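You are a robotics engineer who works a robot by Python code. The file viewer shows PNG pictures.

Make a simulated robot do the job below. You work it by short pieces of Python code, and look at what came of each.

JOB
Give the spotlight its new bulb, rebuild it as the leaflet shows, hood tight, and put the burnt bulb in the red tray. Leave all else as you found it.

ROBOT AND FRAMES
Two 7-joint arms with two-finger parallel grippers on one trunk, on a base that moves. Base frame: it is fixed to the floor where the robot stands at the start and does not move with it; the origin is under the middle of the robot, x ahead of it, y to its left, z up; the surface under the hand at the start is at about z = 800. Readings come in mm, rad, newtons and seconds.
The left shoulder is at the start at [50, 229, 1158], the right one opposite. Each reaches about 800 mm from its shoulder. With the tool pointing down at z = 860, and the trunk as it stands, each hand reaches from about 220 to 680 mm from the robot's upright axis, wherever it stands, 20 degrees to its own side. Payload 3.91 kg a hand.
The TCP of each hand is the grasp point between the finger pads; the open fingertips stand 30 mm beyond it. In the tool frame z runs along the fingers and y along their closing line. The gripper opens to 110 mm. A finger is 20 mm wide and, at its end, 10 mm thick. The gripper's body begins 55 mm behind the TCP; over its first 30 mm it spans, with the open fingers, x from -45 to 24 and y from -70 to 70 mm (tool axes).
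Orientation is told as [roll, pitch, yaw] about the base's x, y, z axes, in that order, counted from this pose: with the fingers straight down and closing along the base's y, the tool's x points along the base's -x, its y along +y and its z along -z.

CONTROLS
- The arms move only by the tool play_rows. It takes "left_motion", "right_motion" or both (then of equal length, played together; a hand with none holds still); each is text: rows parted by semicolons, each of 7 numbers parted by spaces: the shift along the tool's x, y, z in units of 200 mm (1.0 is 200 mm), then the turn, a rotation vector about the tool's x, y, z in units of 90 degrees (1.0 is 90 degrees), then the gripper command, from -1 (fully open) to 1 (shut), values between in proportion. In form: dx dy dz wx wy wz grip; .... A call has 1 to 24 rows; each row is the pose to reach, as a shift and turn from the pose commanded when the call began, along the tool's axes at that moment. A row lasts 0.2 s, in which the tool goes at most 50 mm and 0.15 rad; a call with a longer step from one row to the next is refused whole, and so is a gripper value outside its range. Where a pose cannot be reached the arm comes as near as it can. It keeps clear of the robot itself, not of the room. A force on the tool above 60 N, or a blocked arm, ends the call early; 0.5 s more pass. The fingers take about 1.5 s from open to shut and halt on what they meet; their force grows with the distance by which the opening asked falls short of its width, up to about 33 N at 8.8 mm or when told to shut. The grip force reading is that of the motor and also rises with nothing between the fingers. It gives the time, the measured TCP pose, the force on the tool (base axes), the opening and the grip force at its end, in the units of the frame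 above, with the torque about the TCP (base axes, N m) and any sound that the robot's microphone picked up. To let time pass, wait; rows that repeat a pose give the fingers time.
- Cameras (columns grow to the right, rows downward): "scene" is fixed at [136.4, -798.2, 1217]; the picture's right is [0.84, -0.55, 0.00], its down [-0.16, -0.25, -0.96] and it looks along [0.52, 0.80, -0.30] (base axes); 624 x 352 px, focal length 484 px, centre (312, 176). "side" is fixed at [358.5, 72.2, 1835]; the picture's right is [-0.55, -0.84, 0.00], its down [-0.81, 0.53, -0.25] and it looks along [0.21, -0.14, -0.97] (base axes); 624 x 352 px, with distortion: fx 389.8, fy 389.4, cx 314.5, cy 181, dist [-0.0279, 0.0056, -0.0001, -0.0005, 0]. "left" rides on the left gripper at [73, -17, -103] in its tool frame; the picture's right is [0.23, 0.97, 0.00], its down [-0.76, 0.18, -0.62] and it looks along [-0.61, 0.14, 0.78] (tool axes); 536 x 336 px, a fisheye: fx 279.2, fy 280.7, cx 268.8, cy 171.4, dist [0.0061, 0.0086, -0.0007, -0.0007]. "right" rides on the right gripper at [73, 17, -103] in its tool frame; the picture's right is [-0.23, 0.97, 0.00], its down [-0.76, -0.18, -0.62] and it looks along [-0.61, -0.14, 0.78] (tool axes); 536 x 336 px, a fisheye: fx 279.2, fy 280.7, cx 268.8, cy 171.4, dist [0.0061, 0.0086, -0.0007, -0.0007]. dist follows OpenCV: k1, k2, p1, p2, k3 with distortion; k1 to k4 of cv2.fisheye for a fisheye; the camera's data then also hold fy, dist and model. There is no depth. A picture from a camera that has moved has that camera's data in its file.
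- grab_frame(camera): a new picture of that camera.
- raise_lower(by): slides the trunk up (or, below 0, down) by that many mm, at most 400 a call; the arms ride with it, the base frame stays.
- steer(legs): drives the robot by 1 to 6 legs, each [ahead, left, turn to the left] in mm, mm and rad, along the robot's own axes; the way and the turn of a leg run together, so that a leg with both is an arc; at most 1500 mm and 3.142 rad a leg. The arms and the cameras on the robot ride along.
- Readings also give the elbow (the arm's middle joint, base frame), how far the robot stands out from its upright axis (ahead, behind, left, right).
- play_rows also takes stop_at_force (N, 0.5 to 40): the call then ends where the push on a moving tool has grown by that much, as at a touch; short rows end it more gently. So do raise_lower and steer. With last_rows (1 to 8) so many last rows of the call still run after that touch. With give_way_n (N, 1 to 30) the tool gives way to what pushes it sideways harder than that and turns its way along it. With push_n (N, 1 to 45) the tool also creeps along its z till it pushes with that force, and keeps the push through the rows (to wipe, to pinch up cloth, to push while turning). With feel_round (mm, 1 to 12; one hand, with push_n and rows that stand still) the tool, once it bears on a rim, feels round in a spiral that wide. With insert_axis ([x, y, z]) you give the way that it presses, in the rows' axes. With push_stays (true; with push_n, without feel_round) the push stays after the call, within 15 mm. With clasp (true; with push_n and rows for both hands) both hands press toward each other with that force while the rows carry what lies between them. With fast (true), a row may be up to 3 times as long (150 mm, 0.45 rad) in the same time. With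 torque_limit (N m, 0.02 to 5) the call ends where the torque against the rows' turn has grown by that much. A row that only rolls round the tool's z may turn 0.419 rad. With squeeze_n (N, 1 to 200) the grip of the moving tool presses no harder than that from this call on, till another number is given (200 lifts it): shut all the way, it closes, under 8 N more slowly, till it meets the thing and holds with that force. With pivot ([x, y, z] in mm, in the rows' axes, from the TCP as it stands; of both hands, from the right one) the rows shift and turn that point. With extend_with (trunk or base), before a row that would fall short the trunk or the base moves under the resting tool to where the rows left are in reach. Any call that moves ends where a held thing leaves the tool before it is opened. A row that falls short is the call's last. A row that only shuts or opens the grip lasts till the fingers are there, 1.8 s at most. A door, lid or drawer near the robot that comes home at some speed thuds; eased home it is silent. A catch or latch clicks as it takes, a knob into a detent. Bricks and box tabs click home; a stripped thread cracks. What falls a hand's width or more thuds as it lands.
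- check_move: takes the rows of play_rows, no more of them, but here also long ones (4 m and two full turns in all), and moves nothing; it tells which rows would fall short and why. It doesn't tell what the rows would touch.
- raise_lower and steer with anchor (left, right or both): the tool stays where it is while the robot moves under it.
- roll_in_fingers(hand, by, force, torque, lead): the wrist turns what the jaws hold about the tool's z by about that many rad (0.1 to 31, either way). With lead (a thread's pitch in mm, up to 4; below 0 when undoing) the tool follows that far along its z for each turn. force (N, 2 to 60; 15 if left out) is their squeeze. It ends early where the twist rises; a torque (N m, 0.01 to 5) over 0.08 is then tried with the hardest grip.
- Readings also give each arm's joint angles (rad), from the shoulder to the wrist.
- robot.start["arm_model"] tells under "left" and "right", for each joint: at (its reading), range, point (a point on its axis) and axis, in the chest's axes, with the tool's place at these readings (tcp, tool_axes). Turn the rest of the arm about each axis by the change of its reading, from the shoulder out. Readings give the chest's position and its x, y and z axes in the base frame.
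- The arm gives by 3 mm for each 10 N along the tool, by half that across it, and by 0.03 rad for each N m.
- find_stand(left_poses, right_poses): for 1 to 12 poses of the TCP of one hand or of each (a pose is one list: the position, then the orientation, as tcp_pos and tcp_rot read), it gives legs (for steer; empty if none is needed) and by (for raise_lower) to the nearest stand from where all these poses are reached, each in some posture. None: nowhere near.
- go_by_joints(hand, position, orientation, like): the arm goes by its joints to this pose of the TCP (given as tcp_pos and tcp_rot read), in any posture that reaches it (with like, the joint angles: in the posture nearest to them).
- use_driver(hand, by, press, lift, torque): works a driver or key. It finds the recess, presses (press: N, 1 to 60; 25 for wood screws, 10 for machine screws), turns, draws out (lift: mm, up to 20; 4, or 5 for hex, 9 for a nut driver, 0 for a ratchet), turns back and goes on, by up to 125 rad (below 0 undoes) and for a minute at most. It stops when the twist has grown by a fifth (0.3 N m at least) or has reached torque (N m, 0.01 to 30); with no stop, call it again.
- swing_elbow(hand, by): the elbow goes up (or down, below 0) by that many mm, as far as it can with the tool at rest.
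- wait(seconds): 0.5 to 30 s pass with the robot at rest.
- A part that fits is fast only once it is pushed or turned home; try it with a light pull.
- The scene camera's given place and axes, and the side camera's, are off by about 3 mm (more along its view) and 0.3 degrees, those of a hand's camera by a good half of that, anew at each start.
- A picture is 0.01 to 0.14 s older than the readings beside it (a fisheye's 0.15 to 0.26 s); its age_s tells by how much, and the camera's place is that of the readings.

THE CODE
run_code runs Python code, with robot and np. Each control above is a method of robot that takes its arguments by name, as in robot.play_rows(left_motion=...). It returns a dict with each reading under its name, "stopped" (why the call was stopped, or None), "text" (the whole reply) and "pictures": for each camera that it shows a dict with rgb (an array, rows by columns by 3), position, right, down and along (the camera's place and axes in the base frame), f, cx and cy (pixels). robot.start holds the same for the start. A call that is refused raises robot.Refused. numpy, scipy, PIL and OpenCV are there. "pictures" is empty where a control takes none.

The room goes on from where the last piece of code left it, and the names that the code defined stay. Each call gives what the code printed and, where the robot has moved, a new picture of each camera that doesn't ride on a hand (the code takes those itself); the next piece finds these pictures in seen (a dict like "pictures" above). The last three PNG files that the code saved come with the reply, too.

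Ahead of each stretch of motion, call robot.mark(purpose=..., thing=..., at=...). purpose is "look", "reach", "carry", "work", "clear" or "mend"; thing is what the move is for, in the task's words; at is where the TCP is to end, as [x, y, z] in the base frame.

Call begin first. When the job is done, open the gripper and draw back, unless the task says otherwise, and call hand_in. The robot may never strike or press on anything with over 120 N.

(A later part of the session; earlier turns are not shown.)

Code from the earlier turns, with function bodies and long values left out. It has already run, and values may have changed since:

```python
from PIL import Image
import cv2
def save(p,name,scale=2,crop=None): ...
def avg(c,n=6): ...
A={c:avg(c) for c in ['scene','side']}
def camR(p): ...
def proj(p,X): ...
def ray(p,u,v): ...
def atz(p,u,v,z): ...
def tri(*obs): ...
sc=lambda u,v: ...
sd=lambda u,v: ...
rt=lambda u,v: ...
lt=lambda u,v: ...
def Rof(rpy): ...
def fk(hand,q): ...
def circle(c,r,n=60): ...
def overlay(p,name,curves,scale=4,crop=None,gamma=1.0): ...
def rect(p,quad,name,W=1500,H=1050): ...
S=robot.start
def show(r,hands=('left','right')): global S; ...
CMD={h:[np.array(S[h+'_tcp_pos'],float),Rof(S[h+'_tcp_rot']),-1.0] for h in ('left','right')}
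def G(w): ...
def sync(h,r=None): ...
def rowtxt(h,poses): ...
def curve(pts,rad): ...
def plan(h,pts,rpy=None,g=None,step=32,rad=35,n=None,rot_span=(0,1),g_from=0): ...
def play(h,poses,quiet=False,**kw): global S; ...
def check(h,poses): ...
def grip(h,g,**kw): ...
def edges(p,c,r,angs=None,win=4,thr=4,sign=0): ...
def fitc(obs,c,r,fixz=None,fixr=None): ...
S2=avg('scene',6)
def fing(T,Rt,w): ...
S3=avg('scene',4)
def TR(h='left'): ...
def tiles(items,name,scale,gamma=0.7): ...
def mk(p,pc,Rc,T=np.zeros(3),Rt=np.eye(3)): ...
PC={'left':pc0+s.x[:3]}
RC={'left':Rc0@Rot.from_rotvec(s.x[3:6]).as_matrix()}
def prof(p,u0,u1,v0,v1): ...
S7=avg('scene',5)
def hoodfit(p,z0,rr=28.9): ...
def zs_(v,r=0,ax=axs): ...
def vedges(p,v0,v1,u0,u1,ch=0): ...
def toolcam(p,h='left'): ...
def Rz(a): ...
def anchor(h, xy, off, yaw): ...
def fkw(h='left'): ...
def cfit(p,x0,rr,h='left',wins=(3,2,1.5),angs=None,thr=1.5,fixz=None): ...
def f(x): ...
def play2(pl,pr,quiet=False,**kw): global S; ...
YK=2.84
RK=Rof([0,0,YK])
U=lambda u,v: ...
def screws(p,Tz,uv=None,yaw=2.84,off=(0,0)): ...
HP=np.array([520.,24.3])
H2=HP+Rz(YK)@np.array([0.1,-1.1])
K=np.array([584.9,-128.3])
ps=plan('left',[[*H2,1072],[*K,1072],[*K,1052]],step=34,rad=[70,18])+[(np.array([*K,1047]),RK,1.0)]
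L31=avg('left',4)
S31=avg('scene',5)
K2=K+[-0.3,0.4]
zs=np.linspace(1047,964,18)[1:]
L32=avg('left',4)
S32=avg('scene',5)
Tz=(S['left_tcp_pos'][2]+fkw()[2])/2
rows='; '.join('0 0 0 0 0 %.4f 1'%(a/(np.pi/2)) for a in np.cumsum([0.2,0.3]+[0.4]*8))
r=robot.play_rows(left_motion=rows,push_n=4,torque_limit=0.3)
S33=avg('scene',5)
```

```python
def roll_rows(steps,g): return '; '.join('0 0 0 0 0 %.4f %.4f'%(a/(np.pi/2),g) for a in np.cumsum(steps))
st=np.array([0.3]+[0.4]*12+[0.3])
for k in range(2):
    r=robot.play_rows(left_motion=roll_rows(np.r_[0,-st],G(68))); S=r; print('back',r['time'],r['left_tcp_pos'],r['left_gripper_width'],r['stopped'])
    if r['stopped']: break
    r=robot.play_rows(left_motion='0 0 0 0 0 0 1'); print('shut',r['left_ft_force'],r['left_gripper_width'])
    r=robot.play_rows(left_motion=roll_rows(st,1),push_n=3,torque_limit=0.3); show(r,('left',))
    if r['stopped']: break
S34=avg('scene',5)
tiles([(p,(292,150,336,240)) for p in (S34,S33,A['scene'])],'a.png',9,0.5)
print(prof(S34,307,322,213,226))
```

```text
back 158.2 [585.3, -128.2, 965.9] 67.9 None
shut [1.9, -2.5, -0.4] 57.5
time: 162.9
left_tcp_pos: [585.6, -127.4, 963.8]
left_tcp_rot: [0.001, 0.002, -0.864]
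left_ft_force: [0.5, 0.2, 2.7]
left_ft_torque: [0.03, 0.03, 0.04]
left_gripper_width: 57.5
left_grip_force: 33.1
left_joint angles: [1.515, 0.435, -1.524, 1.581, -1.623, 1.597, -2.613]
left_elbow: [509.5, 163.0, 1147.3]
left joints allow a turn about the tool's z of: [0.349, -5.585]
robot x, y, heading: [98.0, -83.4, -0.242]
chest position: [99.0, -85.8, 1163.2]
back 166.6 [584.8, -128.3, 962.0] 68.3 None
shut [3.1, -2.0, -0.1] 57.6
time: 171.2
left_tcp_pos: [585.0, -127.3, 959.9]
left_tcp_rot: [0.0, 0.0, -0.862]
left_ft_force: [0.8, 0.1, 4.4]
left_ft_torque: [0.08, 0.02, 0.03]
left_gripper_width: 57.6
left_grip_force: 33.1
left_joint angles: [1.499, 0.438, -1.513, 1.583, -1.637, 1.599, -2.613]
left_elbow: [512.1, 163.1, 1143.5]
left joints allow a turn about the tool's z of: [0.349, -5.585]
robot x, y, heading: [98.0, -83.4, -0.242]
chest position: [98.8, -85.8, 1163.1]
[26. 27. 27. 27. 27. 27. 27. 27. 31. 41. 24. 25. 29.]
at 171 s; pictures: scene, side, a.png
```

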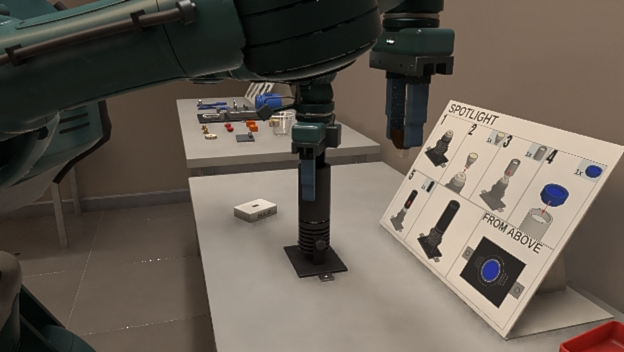

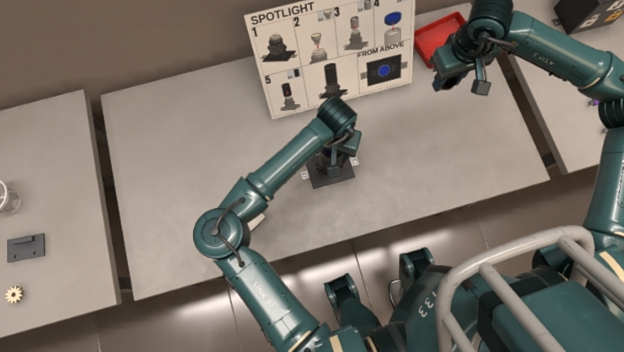

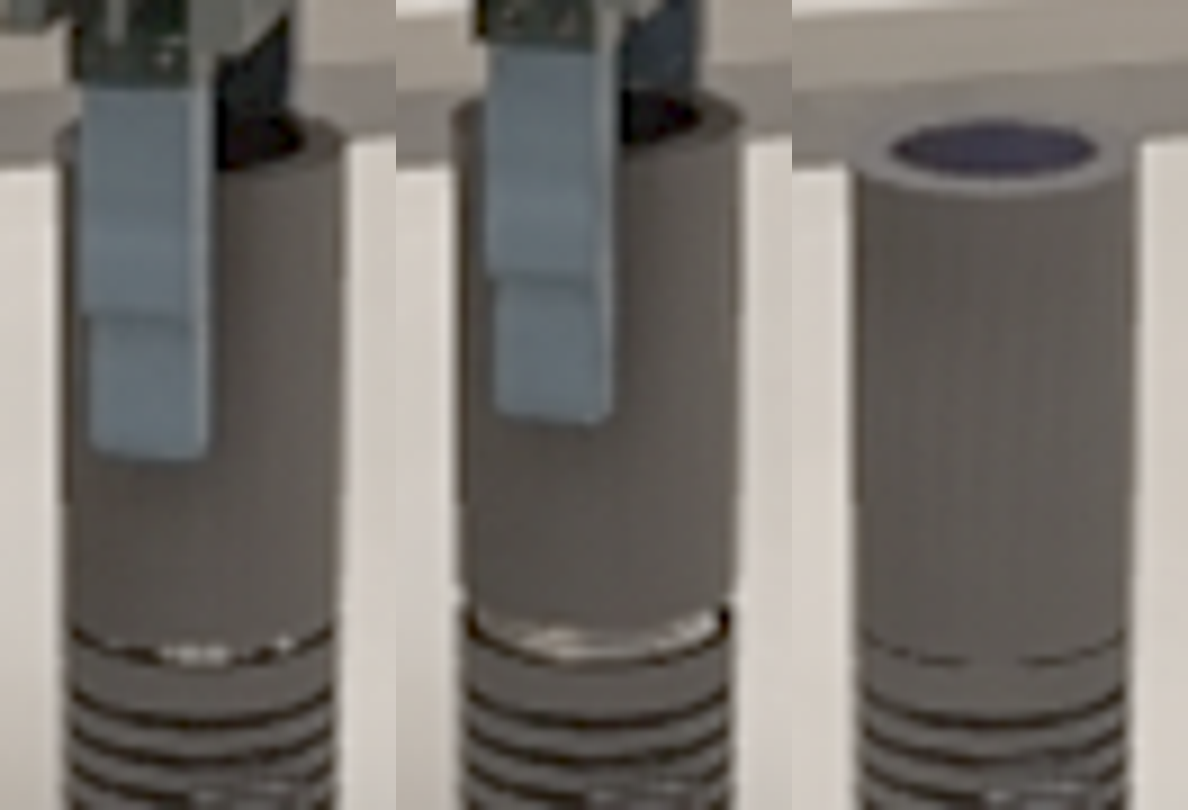

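```python
r=robot.play_rows(left_motion=roll_rows(np.r_[0,-st],G(68))); S=r; print('back',r['time'],r['left_tcp_pos'],r['left_tcp_rot'],r['left_gripper_width'],r['stopped'])
r=robot.play_rows(left_motion='0 0 0 0 0 0 1'); print('shut',r['left_ft_force'],r['left_gripper_width'])
r=robot.play_rows(left_motion=roll_rows([0.3]+[0.4]*5+[0.3,0.2]+[0.13]*16,1),push_n=3,torque_limit=0.8); show(r,('left',))
S35=avg('scene',5)
tiles([(p,(292,150,336,240)) for p in (S35,S34,A['scene'])],'a.png',9,0.5)
print(prof(S35,307,322,213,226),prof(A['scene'],307,322,213,226))
```

```text
back 175.2 [585.1, -127.9, 958.9] [0.002, 0.005, -1.741] 67.7 None
shut [2.4, -1.5, 0.1] 56.2
time: 181.3
left_tcp_pos: [585.5, -127.8, 955.9]
left_tcp_rot: [0.0, -0.002, 0.157]
left_ft_force: [0.3, 0.0, 0.8]
left_ft_torque: [-0.03, 0.1, -0.22]
left_gripper_width: 57.6
left_grip_force: 32.6
left_joint angles: [1.473, 0.435, -1.491, 1.58, -1.658, 1.611, -1.599]
left_elbow: [509.6, 163.1, 1137.5]
left joints allow a turn about the tool's z of: [1.396, -4.712]
robot x, y, heading: [98.0, -83.4, -0.242]
chest position: [99.1, -85.9, 1162.8]
stopped in row 22 (left hand): the torque grew by the amount asked; the commanded pose is now the measured one
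[28. 28. 28. 28. 28. 28. 28. 28. 28. 28. 18. 28. 30.] [31. 31. 31. 31. 31. 31. 31. 31. 32. 31. 22. 32. 33.]
at 181 s; pictures: scene, side, a.png
```

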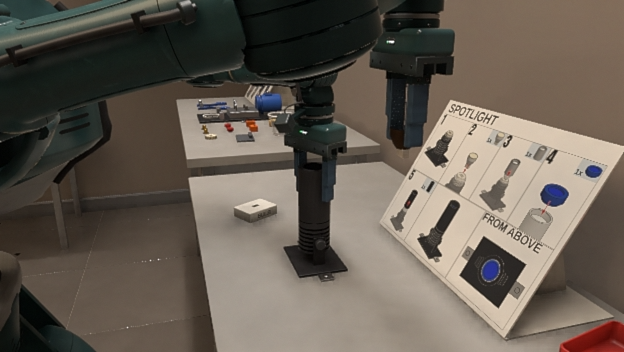

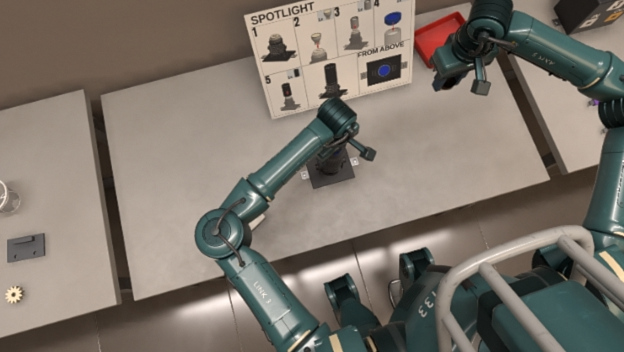

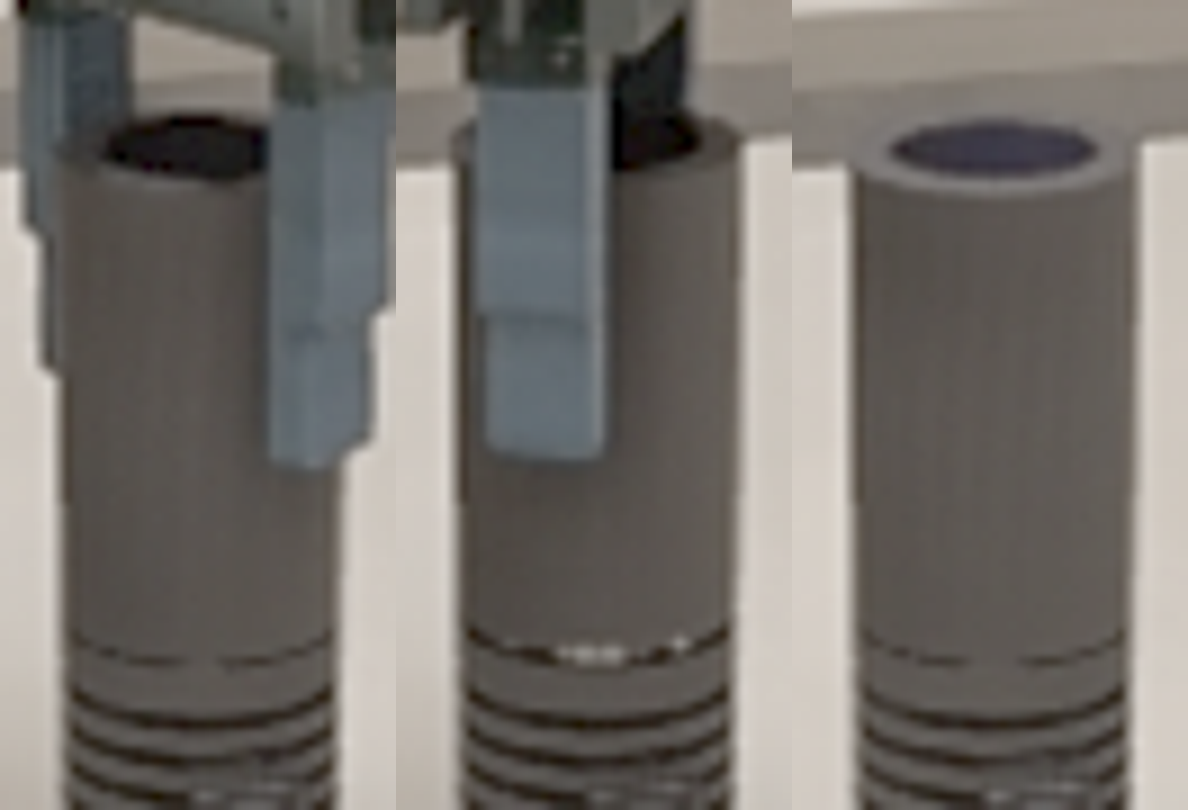

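```python
S35=avg('scene',10)
def seam(p):
    a=np.array(p['rgb'],float).mean(2)[217:226,302:327]; ref=np.median(a,0); d=1-a/ref; return np.array([d[:,j].max() for j in range(d.shape[1])])
for p in(A['scene'],S2,S3,S35): s=seam(p); print((s*100).round().astype(int),s.mean().round(3))
def enh(p,crop):
    a=np.array(p['rgb'],float)[crop[1]:crop[3],crop[0]:crop[2]].mean(2); a=np.clip(a/np.median(a[2:8,8:-8])*150,0,255).astype(np.uint8); return cv2.resize(a,None,fx=14,fy=14,interpolation=cv2.INTER_NEAREST)
Image.fromarray(np.vstack([enh(p,(295,212,335,230)) for p in(A['scene'],S3,S35)])).save('a.png')
R35=avg('right',4); overlay(R35,'r.png',[],2.2,None,0.8)
D35=avg('side',4); overlay(A['side'],'t.png',[],9,(395,0,500,85),0.8)
```

```text
[12 44 47 12 40 46 50 48 41 22  3  2  1  0  2 24 37 53 55 52 35 25 47 46 25] 0.307
[17 49 57 15 44 47 58 51 43 24  2  1  1  1  2 22 35 52 57 53 36 27 47 47 26] 0.327
[18 50 57 18 42 51 58 51 39 23  2  1  2  1  1 21 37 57 59 54 35 26 49 47 25] 0.33
[15 44 52 12 38 44 54 50 48 37 21  1  1  2 23 37 37 51 56 56 37 29 50 48 33] 0.351
at 181 s; pictures: a.png, r.png, t.png
```

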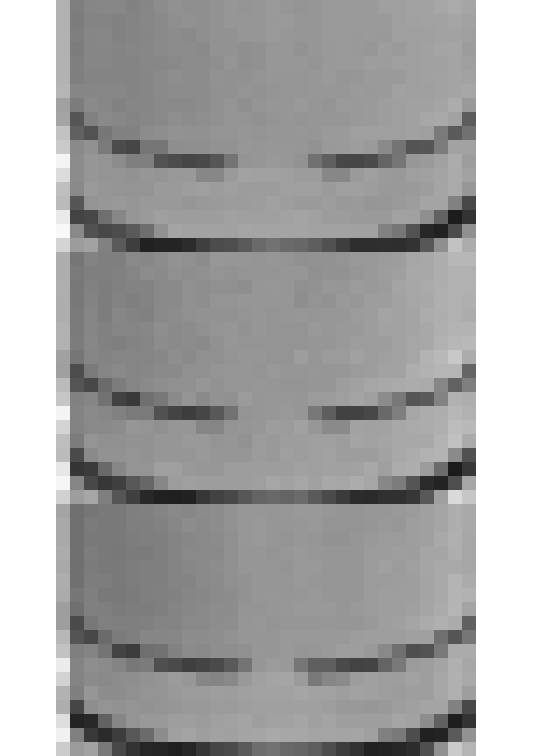

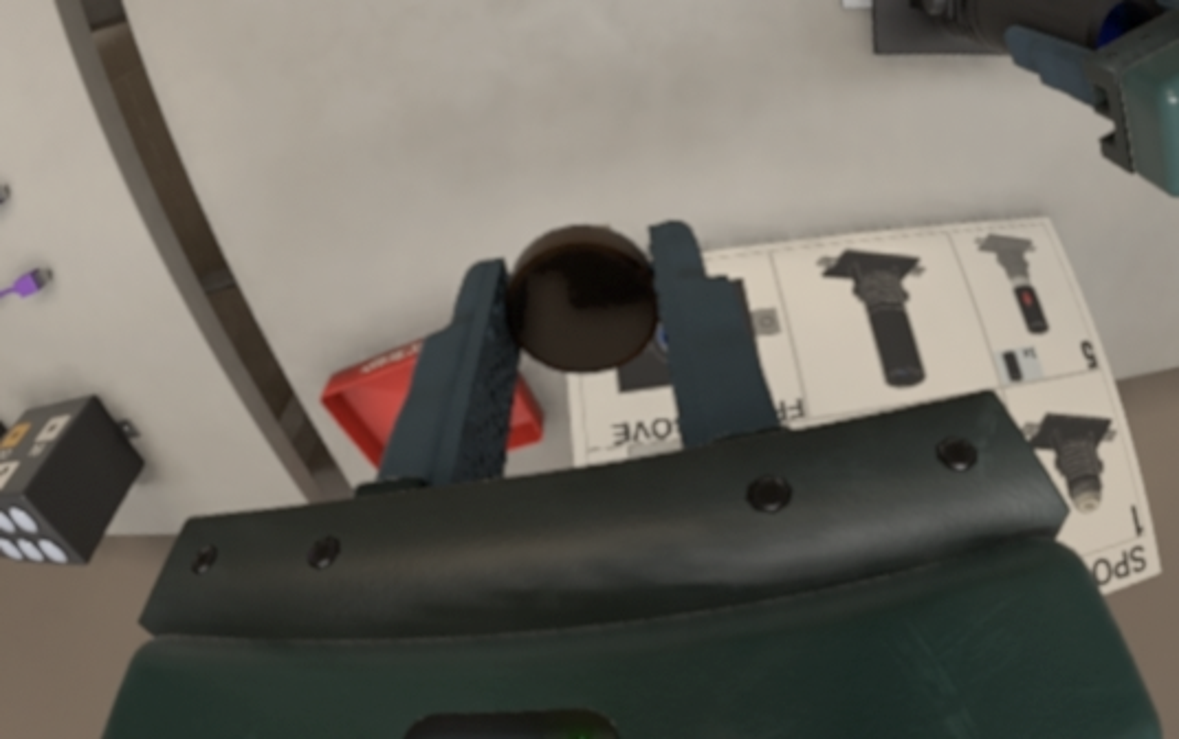

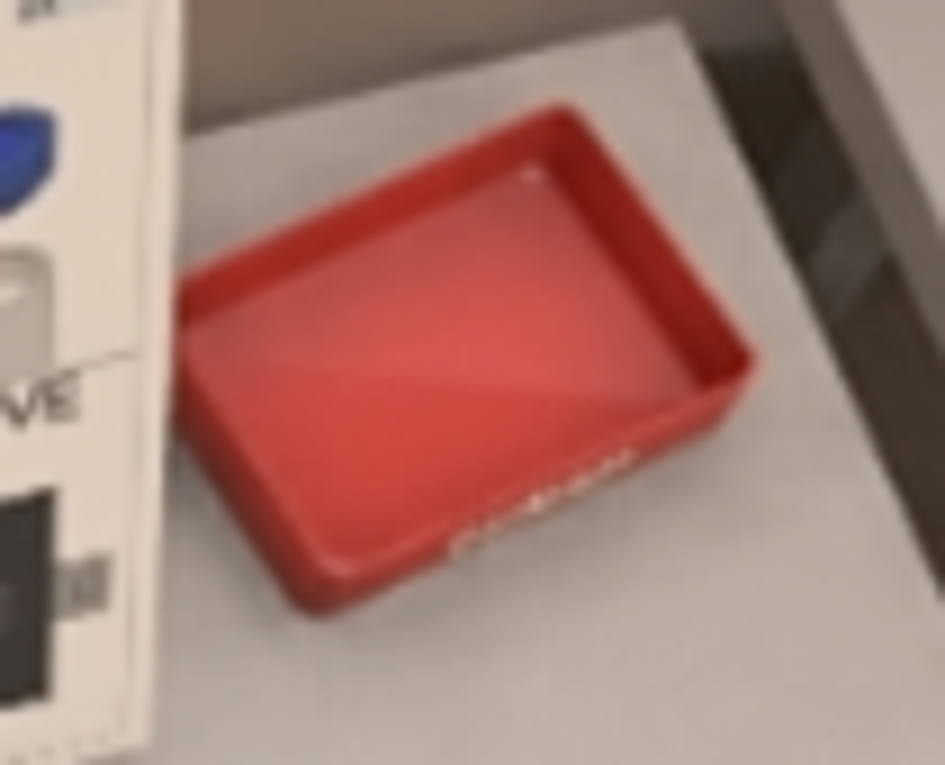

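```python
r=robot.play_rows(left_motion=roll_rows([0.025]*8,1),torque_limit=1.4); show(r,('left',))
S36=avg('scene',10); s=seam(S36); print((s*100).round().astype(int),s.mean().round(3))
```

```text
time: 183.5
left_tcp_pos: [586.6, -128.8, 956.8]
left_tcp_rot: [0.0, -0.001, -0.004]
left_ft_force: [1.9, -2.9, 0.3]
left_ft_torque: [0.14, 0.04, 0.7]
left_gripper_width: 57.9
left_grip_force: 33.5
left_joint angles: [1.477, 0.435, -1.494, 1.578, -1.656, 1.607, -1.763]
left_elbow: [509.9, 161.9, 1138.6]
left joints allow a turn about the tool's z of: [1.222, -4.887]
robot x, y, heading: [98.1, -83.5, -0.242]
chest position: [99.4, -86.1, 1162.9]
[15 46 53 14 39 45 55 49 41 21  2  0  0  1  2 20 39 54 57 53 35 28 49 51 27] 0.319
at 184 s; pictures: scene, side
```

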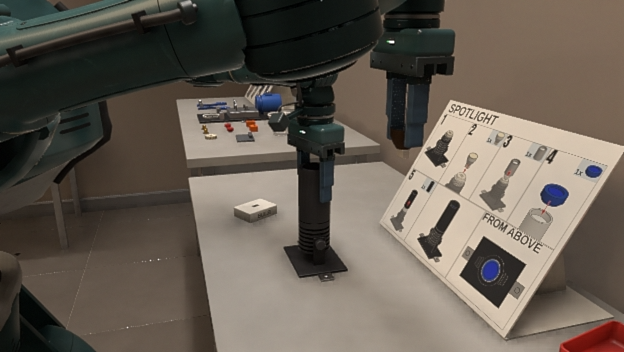

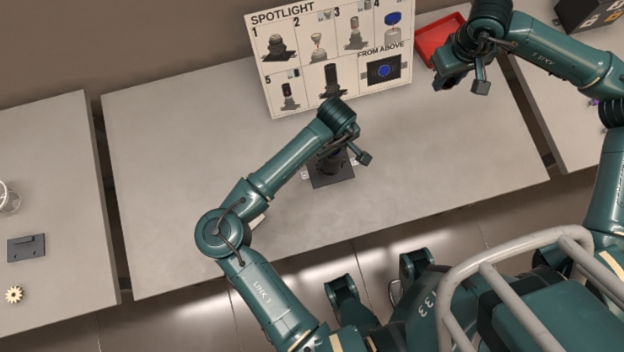

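```python
sync('left'); CMD['left'][0]=np.array([585.5,-128.1,956.5]); CMD['left'][1]=Rof([0,0,-0.03])
robot.mark(purpose='clear',thing='hood',at=[560,0,1065])
r=grip('left',G(84),quiet=True); print(r.get('heard'),r['left_gripper_width'])
r=play('left',plan('left',[[585.5,-128.1,1060],[560,0,1065]],None,G(84),step=36,rad=[45]))
S37=avg('scene',8); s=seam(S37); print((s*100).round().astype(int),s.mean().round(3))
D37=avg('side',4); R37=avg('right',3); T,Rt=TR('right'); qq=mk(R37,PC['right'],RC['right'],T,Rt)
tt=lambda u,v:(A['side'],395+u/9,v/9)
print('tray corner',tri(tt(757,360),(qq,322/2.2,396/2.2)))
print([atz(*tt(*u),832) for u in[(565,100),(757,360),(335,572),(170,295)]])
print('leaflet edge',tri((A['scene'],505,339),(A['side'],412,83)),tri((A['scene'],450,99.5),(A['side'],244,15)))
for z in(150,450,800): print(z,[Rz(0.244)@(atz(D37,*u,z)[:2]-[99,-85]) for u in[(338,276),(418,247),(406,300),(432,268)]])
print(robot.find_stand(right_poses=[[710,-640,850,0,0,-0.25],[710,-640,1000,0,0,-0.25]])['text'])
overlay(D37,'d.png',[],4,(280,120,624,352),0.7)
```

```text
None 83.9
time: 186.4
left_tcp_pos: [559.4, 0.7, 1066.1]
left_tcp_rot: [-0.001, -0.001, -0.033]
left_ft_force: [0.3, 0.1, 0.0]
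left_ft_torque: [0.04, 0.03, 0.03]
left_gripper_width: 83.9
left_grip_force: 0.0
left_joint angles: [1.682, 0.838, -1.407, 1.899, -1.419, 1.777, -1.845]
left_elbow: [469.3, 283.3, 1190.8]
left joints allow a turn about the tool's z of: [1.047, -4.887]
robot x, y, heading: [98.0, -83.4, -0.242]
chest position: [100.2, -85.6, 1162.7]
[18 42 50 12 39 45 56 48 39 25  2  1  2  0  1 22 37 52 58 54 35 27 48 48 27] 0.315
tray corner (array([ 672.83, -728.65,  809.45]), [0.2, 0.2])
[array([ 778.75, -720.41,  832.  ]), array([ 666.04, -710.82,  832.  ]), array([ 679.63, -545.49,  832.  ]), array([ 790.6 , -562.79,  832.  ])]
leaflet edge (array([ 668.21, -470.44,  808.63]), [0.7, 0.7]) (array([ 933.74, -112.53, 1072.48]), [2.6, 2.6])
150 [array([197.45, 116.25]), array([ 197.43, -249.25]), array([  12.2 , -117.14]), array([  96.12, -271.11])]
450 [array([200.37, 133.87]), array([ 200.35, -166.55]), array([ 48.1 , -57.96]), array([ 117.08, -184.52])]
800 [array([203.77, 154.43]), array([203.76, -70.07]), array([89.98, 11.08]), array([141.53, -83.5 ])]
legs: [[75.0, -150.0, 0.0], [0.0, 0.0, 0.524]]
by: 0.0
at 186 s; pictures: scene, side, d.png
```

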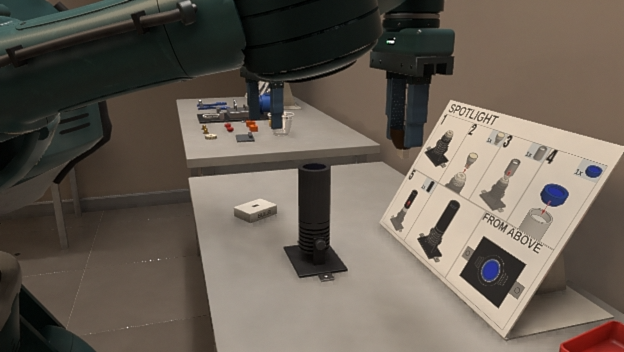

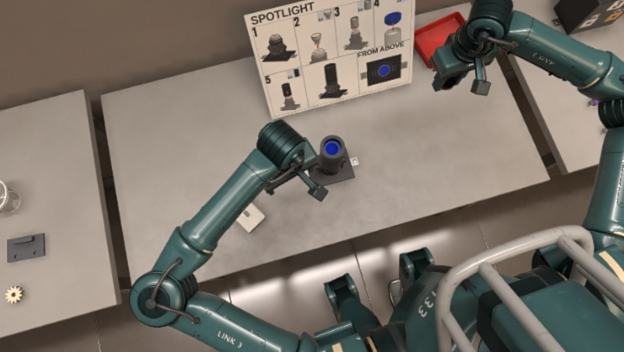

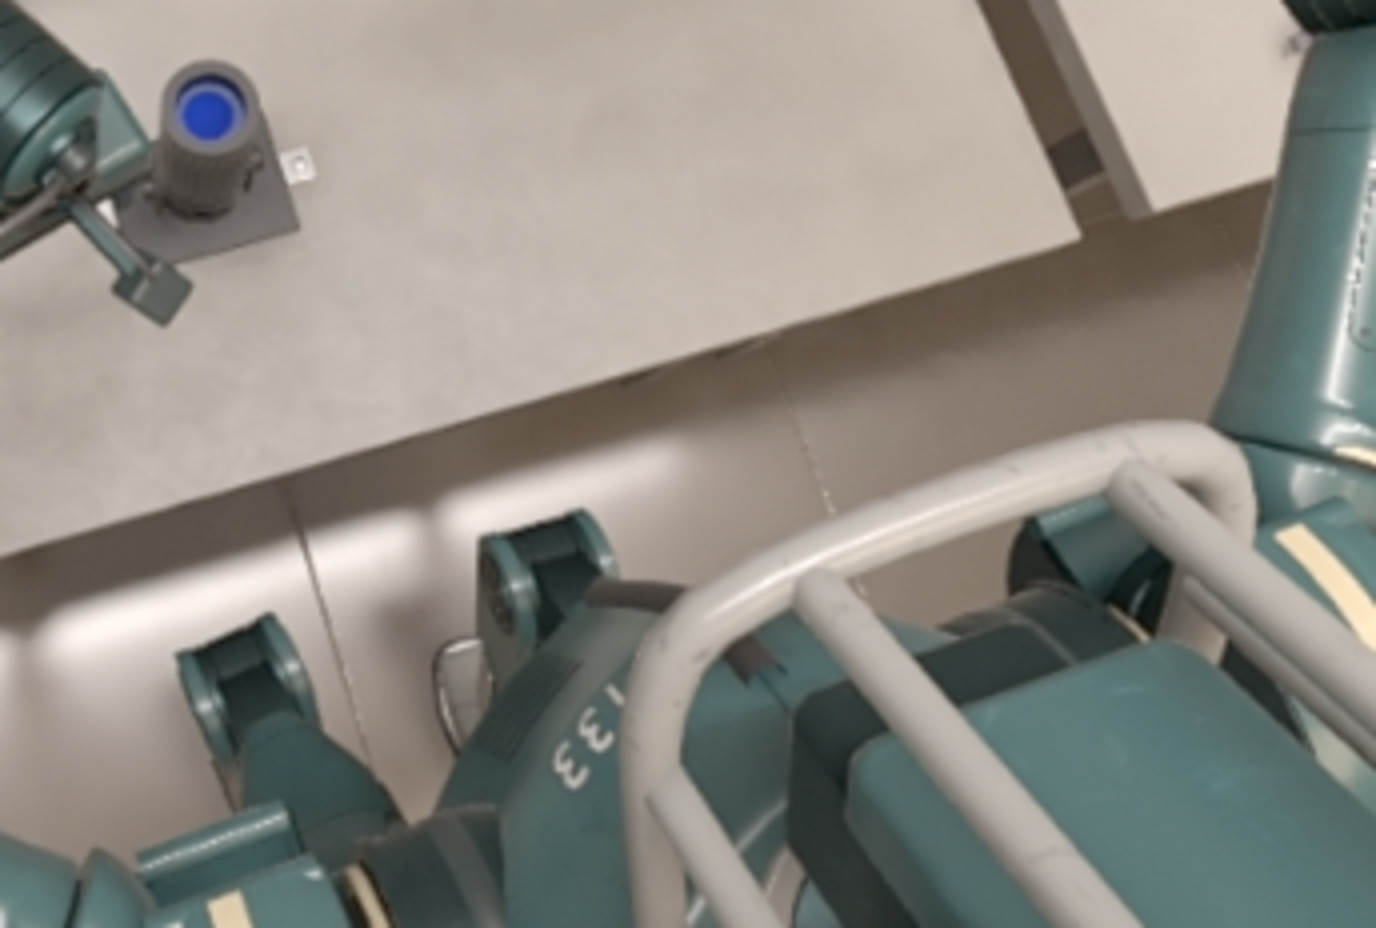

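```python
print('tray rim',tri(tt(335,572),(A['scene'],560.5,342.5)))
robot.mark(purpose='carry',thing='burnt bulb',at=[715,-640,851])
r=robot.steer(legs=[[-10,-203,0.45]]); show(r)
sync('left'); sync('right')
TP=np.array([715.,-640]); YT=-0.05
ps=plan('right',[[690,-610,1060],[*TP,960],[*TP,866]],[0,0,YT],1.0,step=36,rad=[70,40]); print(len(ps)); check('right',ps+[(np.array([*TP,842]),ps[-1][1],1.0)])
R38=avg('right',3); T,Rt=TR('right'); qq=mk(R38,PC['right'],RC['right'],T,Rt)
overlay(qq,'r.png',[circle([*TP,803],17)],2.2,None,0.8)
```

```text
tray rim (array([ 676.26, -539.23,  841.73]), [0.3, 0.3])
time: 189.0
left_tcp_pos: [463.9, -12.9, 1064.8]
left_tcp_rot: [0.001, -0.001, 0.404]
left_ft_force: [0.4, 0.6, 0.0]
left_ft_torque: [-0.02, -0.03, 0.01]
left_gripper_width: 83.9
left_grip_force: 0.0
left_joint angles: [1.682, 0.836, -1.407, 1.899, -1.417, 1.778, -1.843]
left_elbow: [264.4, 203.8, 1190.5]
right_tcp_pos: [613.6, -367.8, 1110.5]
right_tcp_rot: [0.0, 0.0, 0.188]
right_ft_force: [0.1, 0.2, -0.2]
right_ft_torque: [-0.04, -0.04, -0.01]
right_gripper_width: 33.6
right_grip_force: 19.3
right_joint angles: [1.841, 0.625, -1.534, 1.482, -1.367, 1.784, -2.258]
right_elbow: [456.6, -615.4, 1236.8]
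robot x, y, heading: [84.1, -287.6, 0.192]
chest position: [83.7, -287.1, 1163.4]
16
every row is in reach
at 189 s; pictures: scene, side, r.png
```

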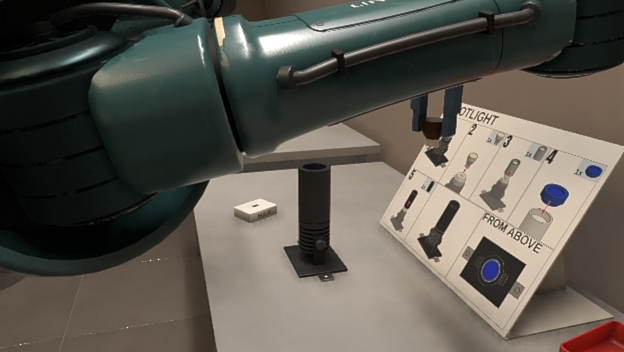

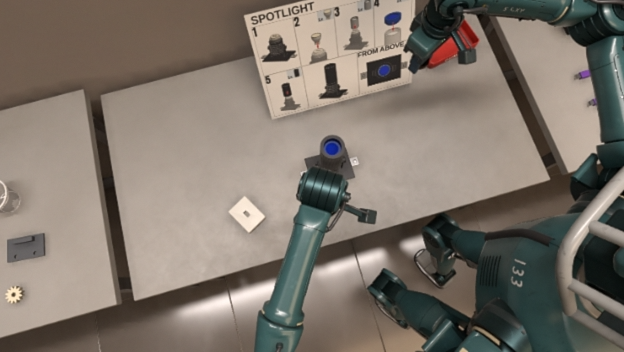

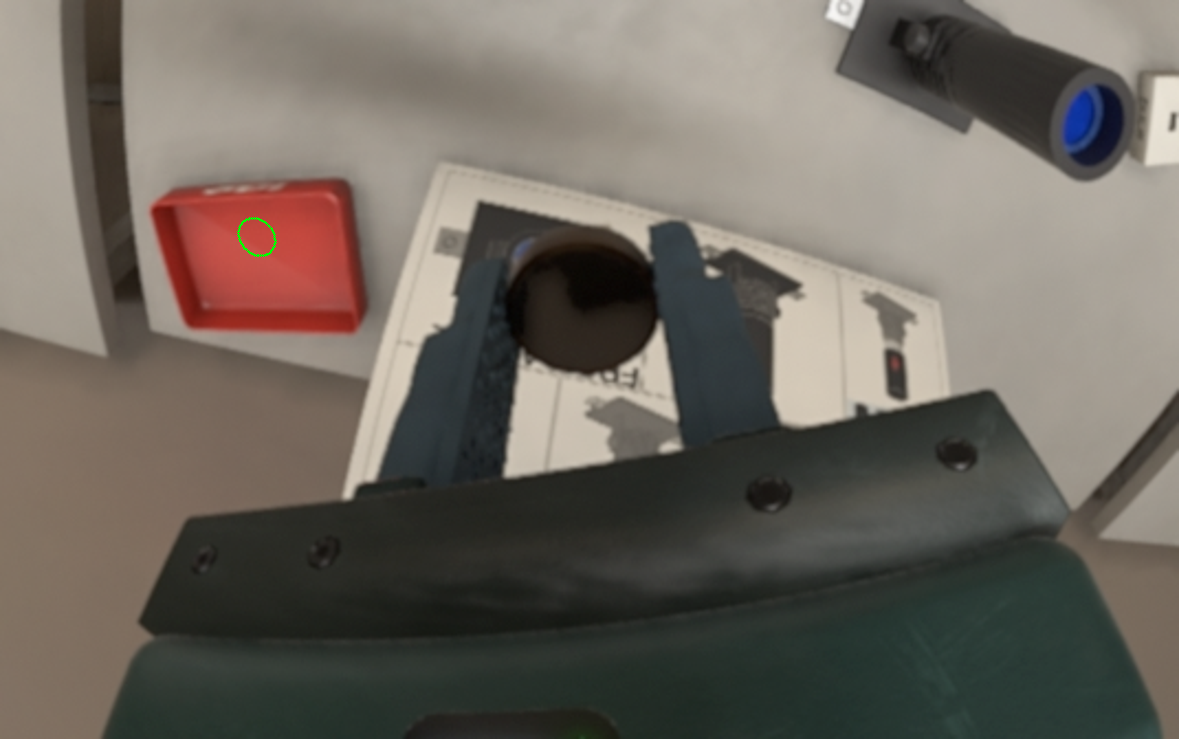

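```python
TP=np.array([720.,-638])
ps=plan('right',[[690,-610,1060],[*TP,960],[*TP,864]],[0,0,YT],1.0,step=36,rad=[70,40])
r=play('right',ps)
if not r['stopped']:
    r=play('right',plan('right',[[*TP,842]],n=6),stop_at_force=2.5)
R39=avg('right',3); print(cfit(R39,[0,0,-11.5],17,'right')); overlay(R39,'r.png',[],2.2,None,0.8)
```

```text
time: 192.6
right_tcp_pos: [721.4, -637.9, 862.6]
right_tcp_rot: [-0.003, 0.002, -0.047]
right_ft_force: [-0.5, -0.3, 0.7]
right_ft_torque: [-0.02, -0.01, 0.0]
right_gripper_width: 33.6
right_grip_force: 19.4
right_joint angles: [1.389, 0.843, -1.635, 0.848, -1.532, 1.342, -2.896]
right_elbow: [430.8, -673.9, 1120.9]
right joints allow a turn about the tool's z of: [5.934, 0.0]
robot x, y, heading: [84.1, -287.9, 0.192]
chest position: [83.8, -287.2, 1163.3]
time: 194.1
right_tcp_pos: [720.1, -637.0, 852.6]
right_tcp_rot: [-0.003, 0.002, -0.047]
right_ft_force: [-0.1, 0.6, 0.9]
right_ft_torque: [-0.02, -0.02, -0.06]
right_gripper_width: 33.6
right_grip_force: 18.8
right_joint angles: [1.367, 0.836, -1.635, 0.838, -1.531, 1.321, -2.901]
right_elbow: [432.6, -673.1, 1118.7]
right joints allow a turn about the tool's z of: [5.934, 0.0]
robot x, y, heading: [84.1, -287.9, 0.192]
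chest position: [83.7, -287.3, 1163.2]
stopped in row 5 (right hand): the force on the tool changed by as much as was asked; the commanded pose now lies on the row's line, as far along as the tool got
(array([-0.71, -0.04, -9.31, 17.  ]), 0.17, 58)
at 194 s; pictures: scene, side, r.png
```

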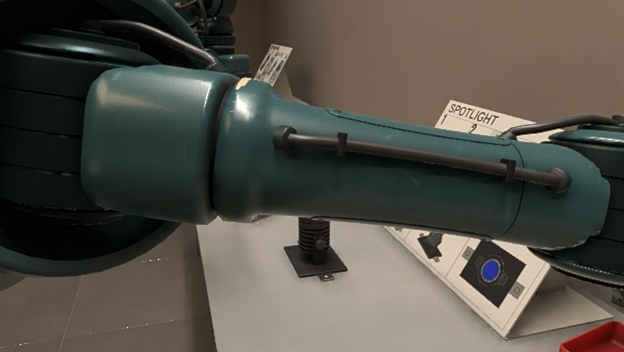

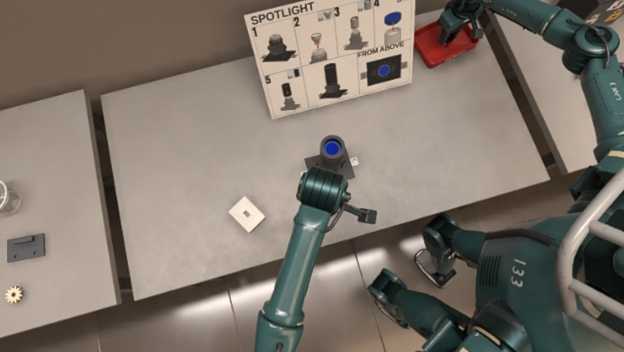

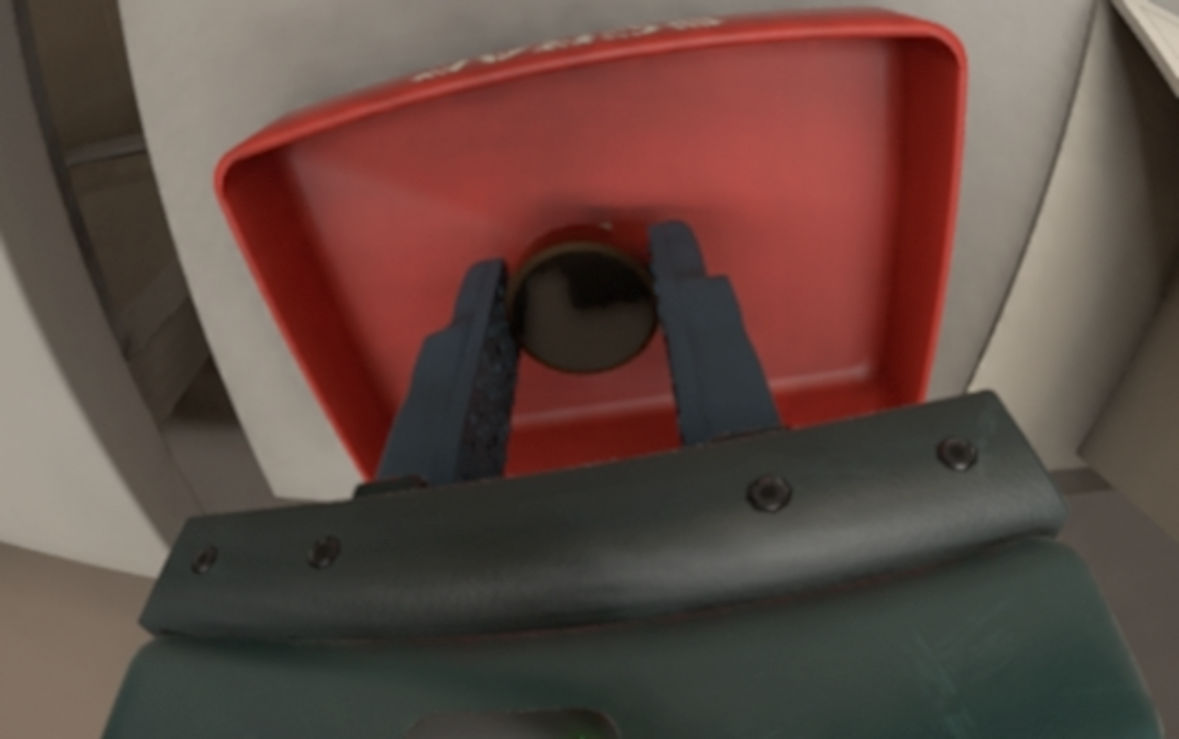

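```python
robot.mark(purpose='clear',thing='burnt bulb',at=[620,-620,1060])
r=grip('right',G(66),quiet=True); print(r.get('heard'),r['right_gripper_width'])
r=play('right',plan('right',[[*TP,950],[620,-620,1060]],[0,0,-0.15],G(66),step=36,rad=[50]))
R40=avg('right',3); L40=avg('left',3); D40=avg('side',5); S40=avg('scene',5)
overlay(R40,'r.png',[],2.2,None,0.8); overlay(L40,'l.png',[],2.2,None,0.7)
Image.fromarray(np.vstack([cv2.resize(np.array(p['rgb'])[0:245,210:500],None,fx=2.6,fy=2.6,interpolation=cv2.INTER_CUBIC) for p in(A['side'],D40)])).save('cmp.png')
```

```text
None 65.8
time: 197.4
right_tcp_pos: [619.5, -619.2, 1059.1]
right_tcp_rot: [-0.001, -0.003, -0.152]
right_ft_force: [0.2, -0.3, -0.5]
right_ft_torque: [0.0, 0.03, 0.0]
right_gripper_width: 65.8
right_grip_force: 0.0
right_joint angles: [1.737, 1.197, -1.517, 1.539, -1.52, 1.78, -2.45]
right_elbow: [357.6, -753.0, 1185.8]
right joints allow a turn about the tool's z of: [5.411, -0.524]
robot x, y, heading: [84.1, -287.9, 0.192]
chest position: [83.8, -287.3, 1163.2]
at 197 s; pictures: scene, side, r.png, l.png, cmp.png
```

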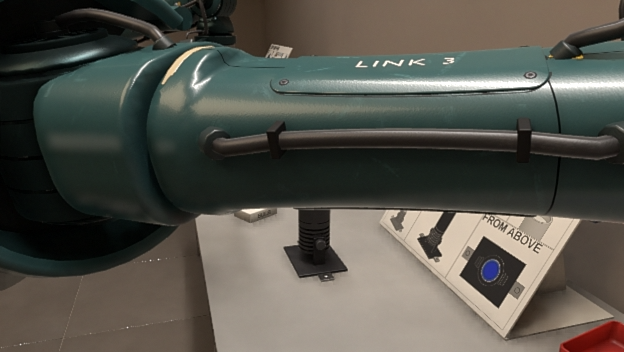

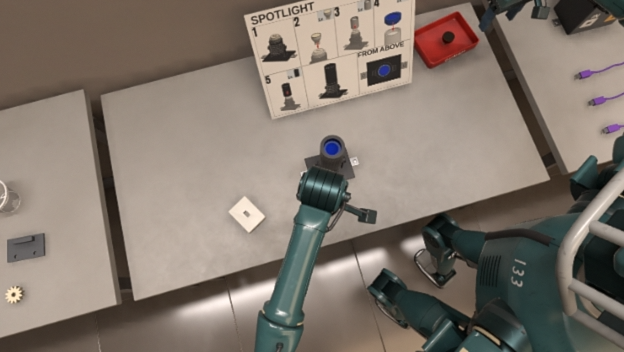

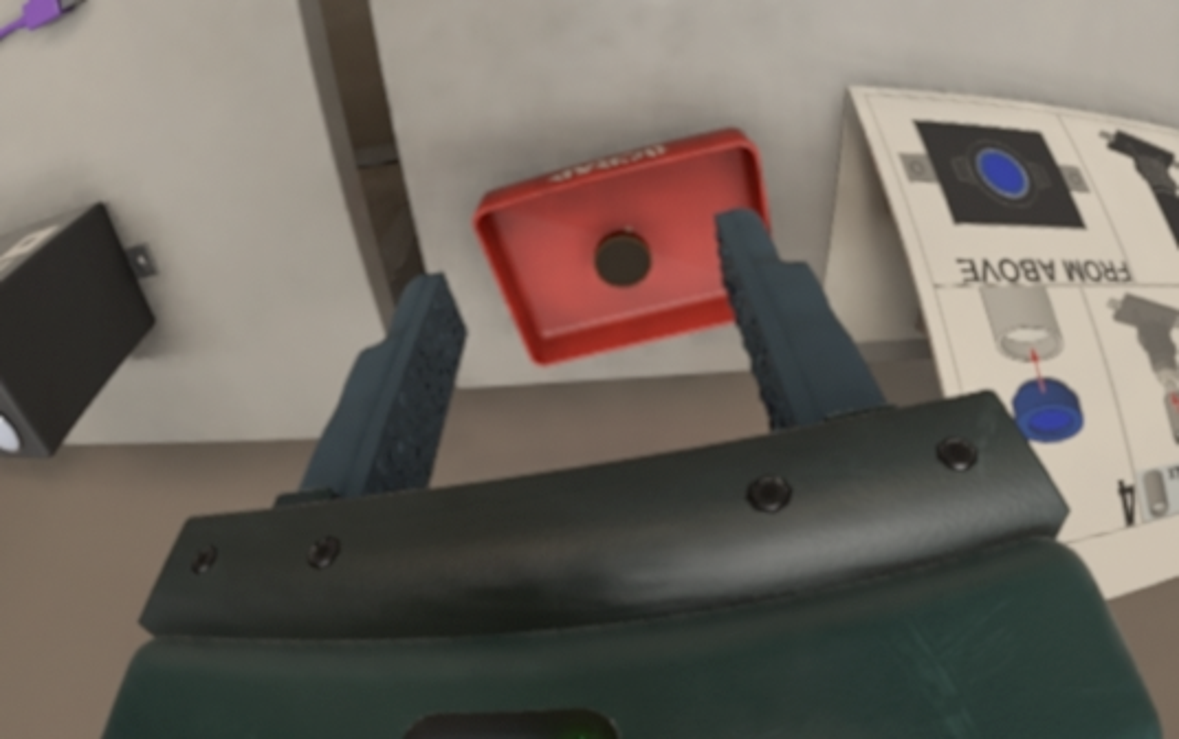

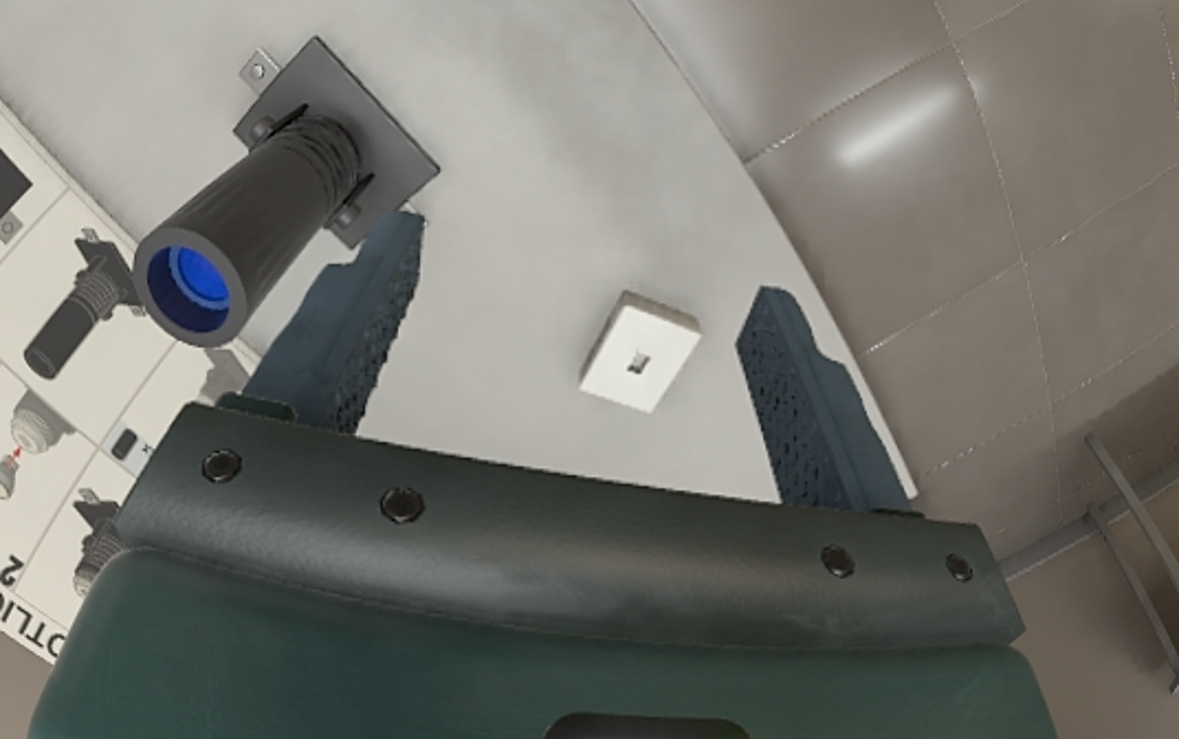

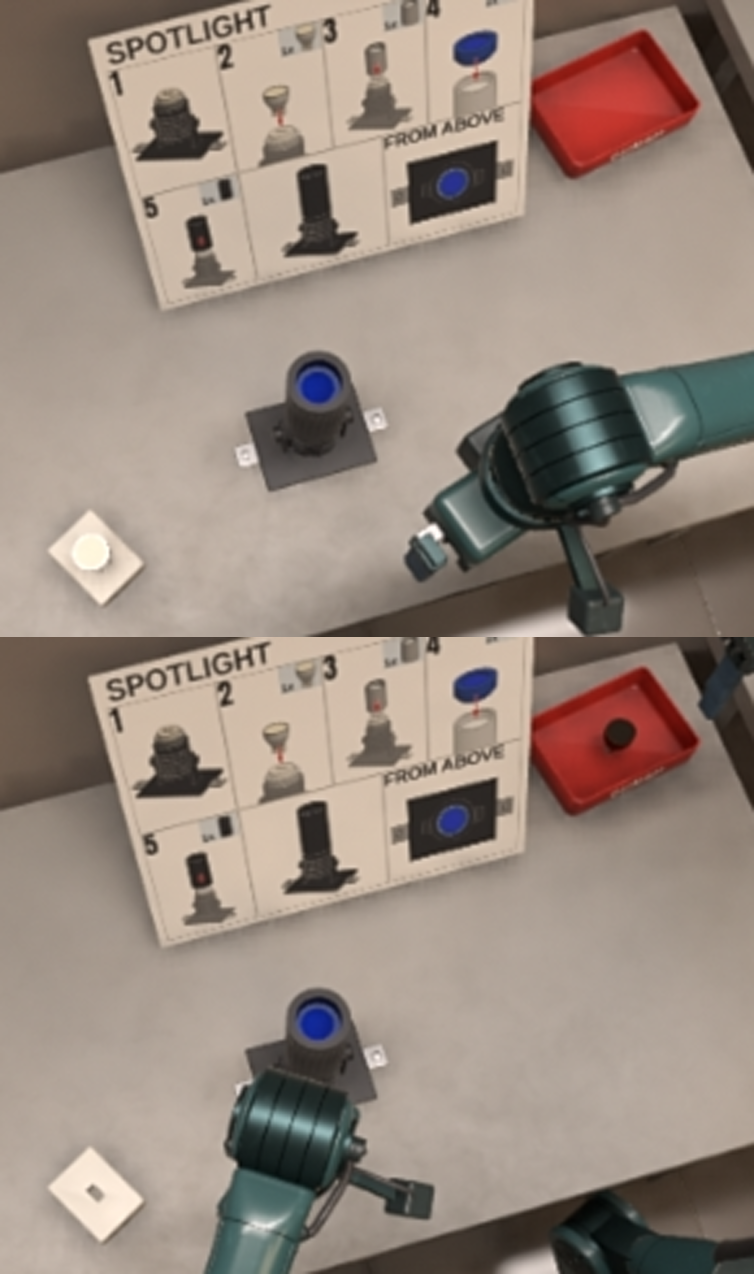

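Request:
hand_in()

```text
Handed in.
```

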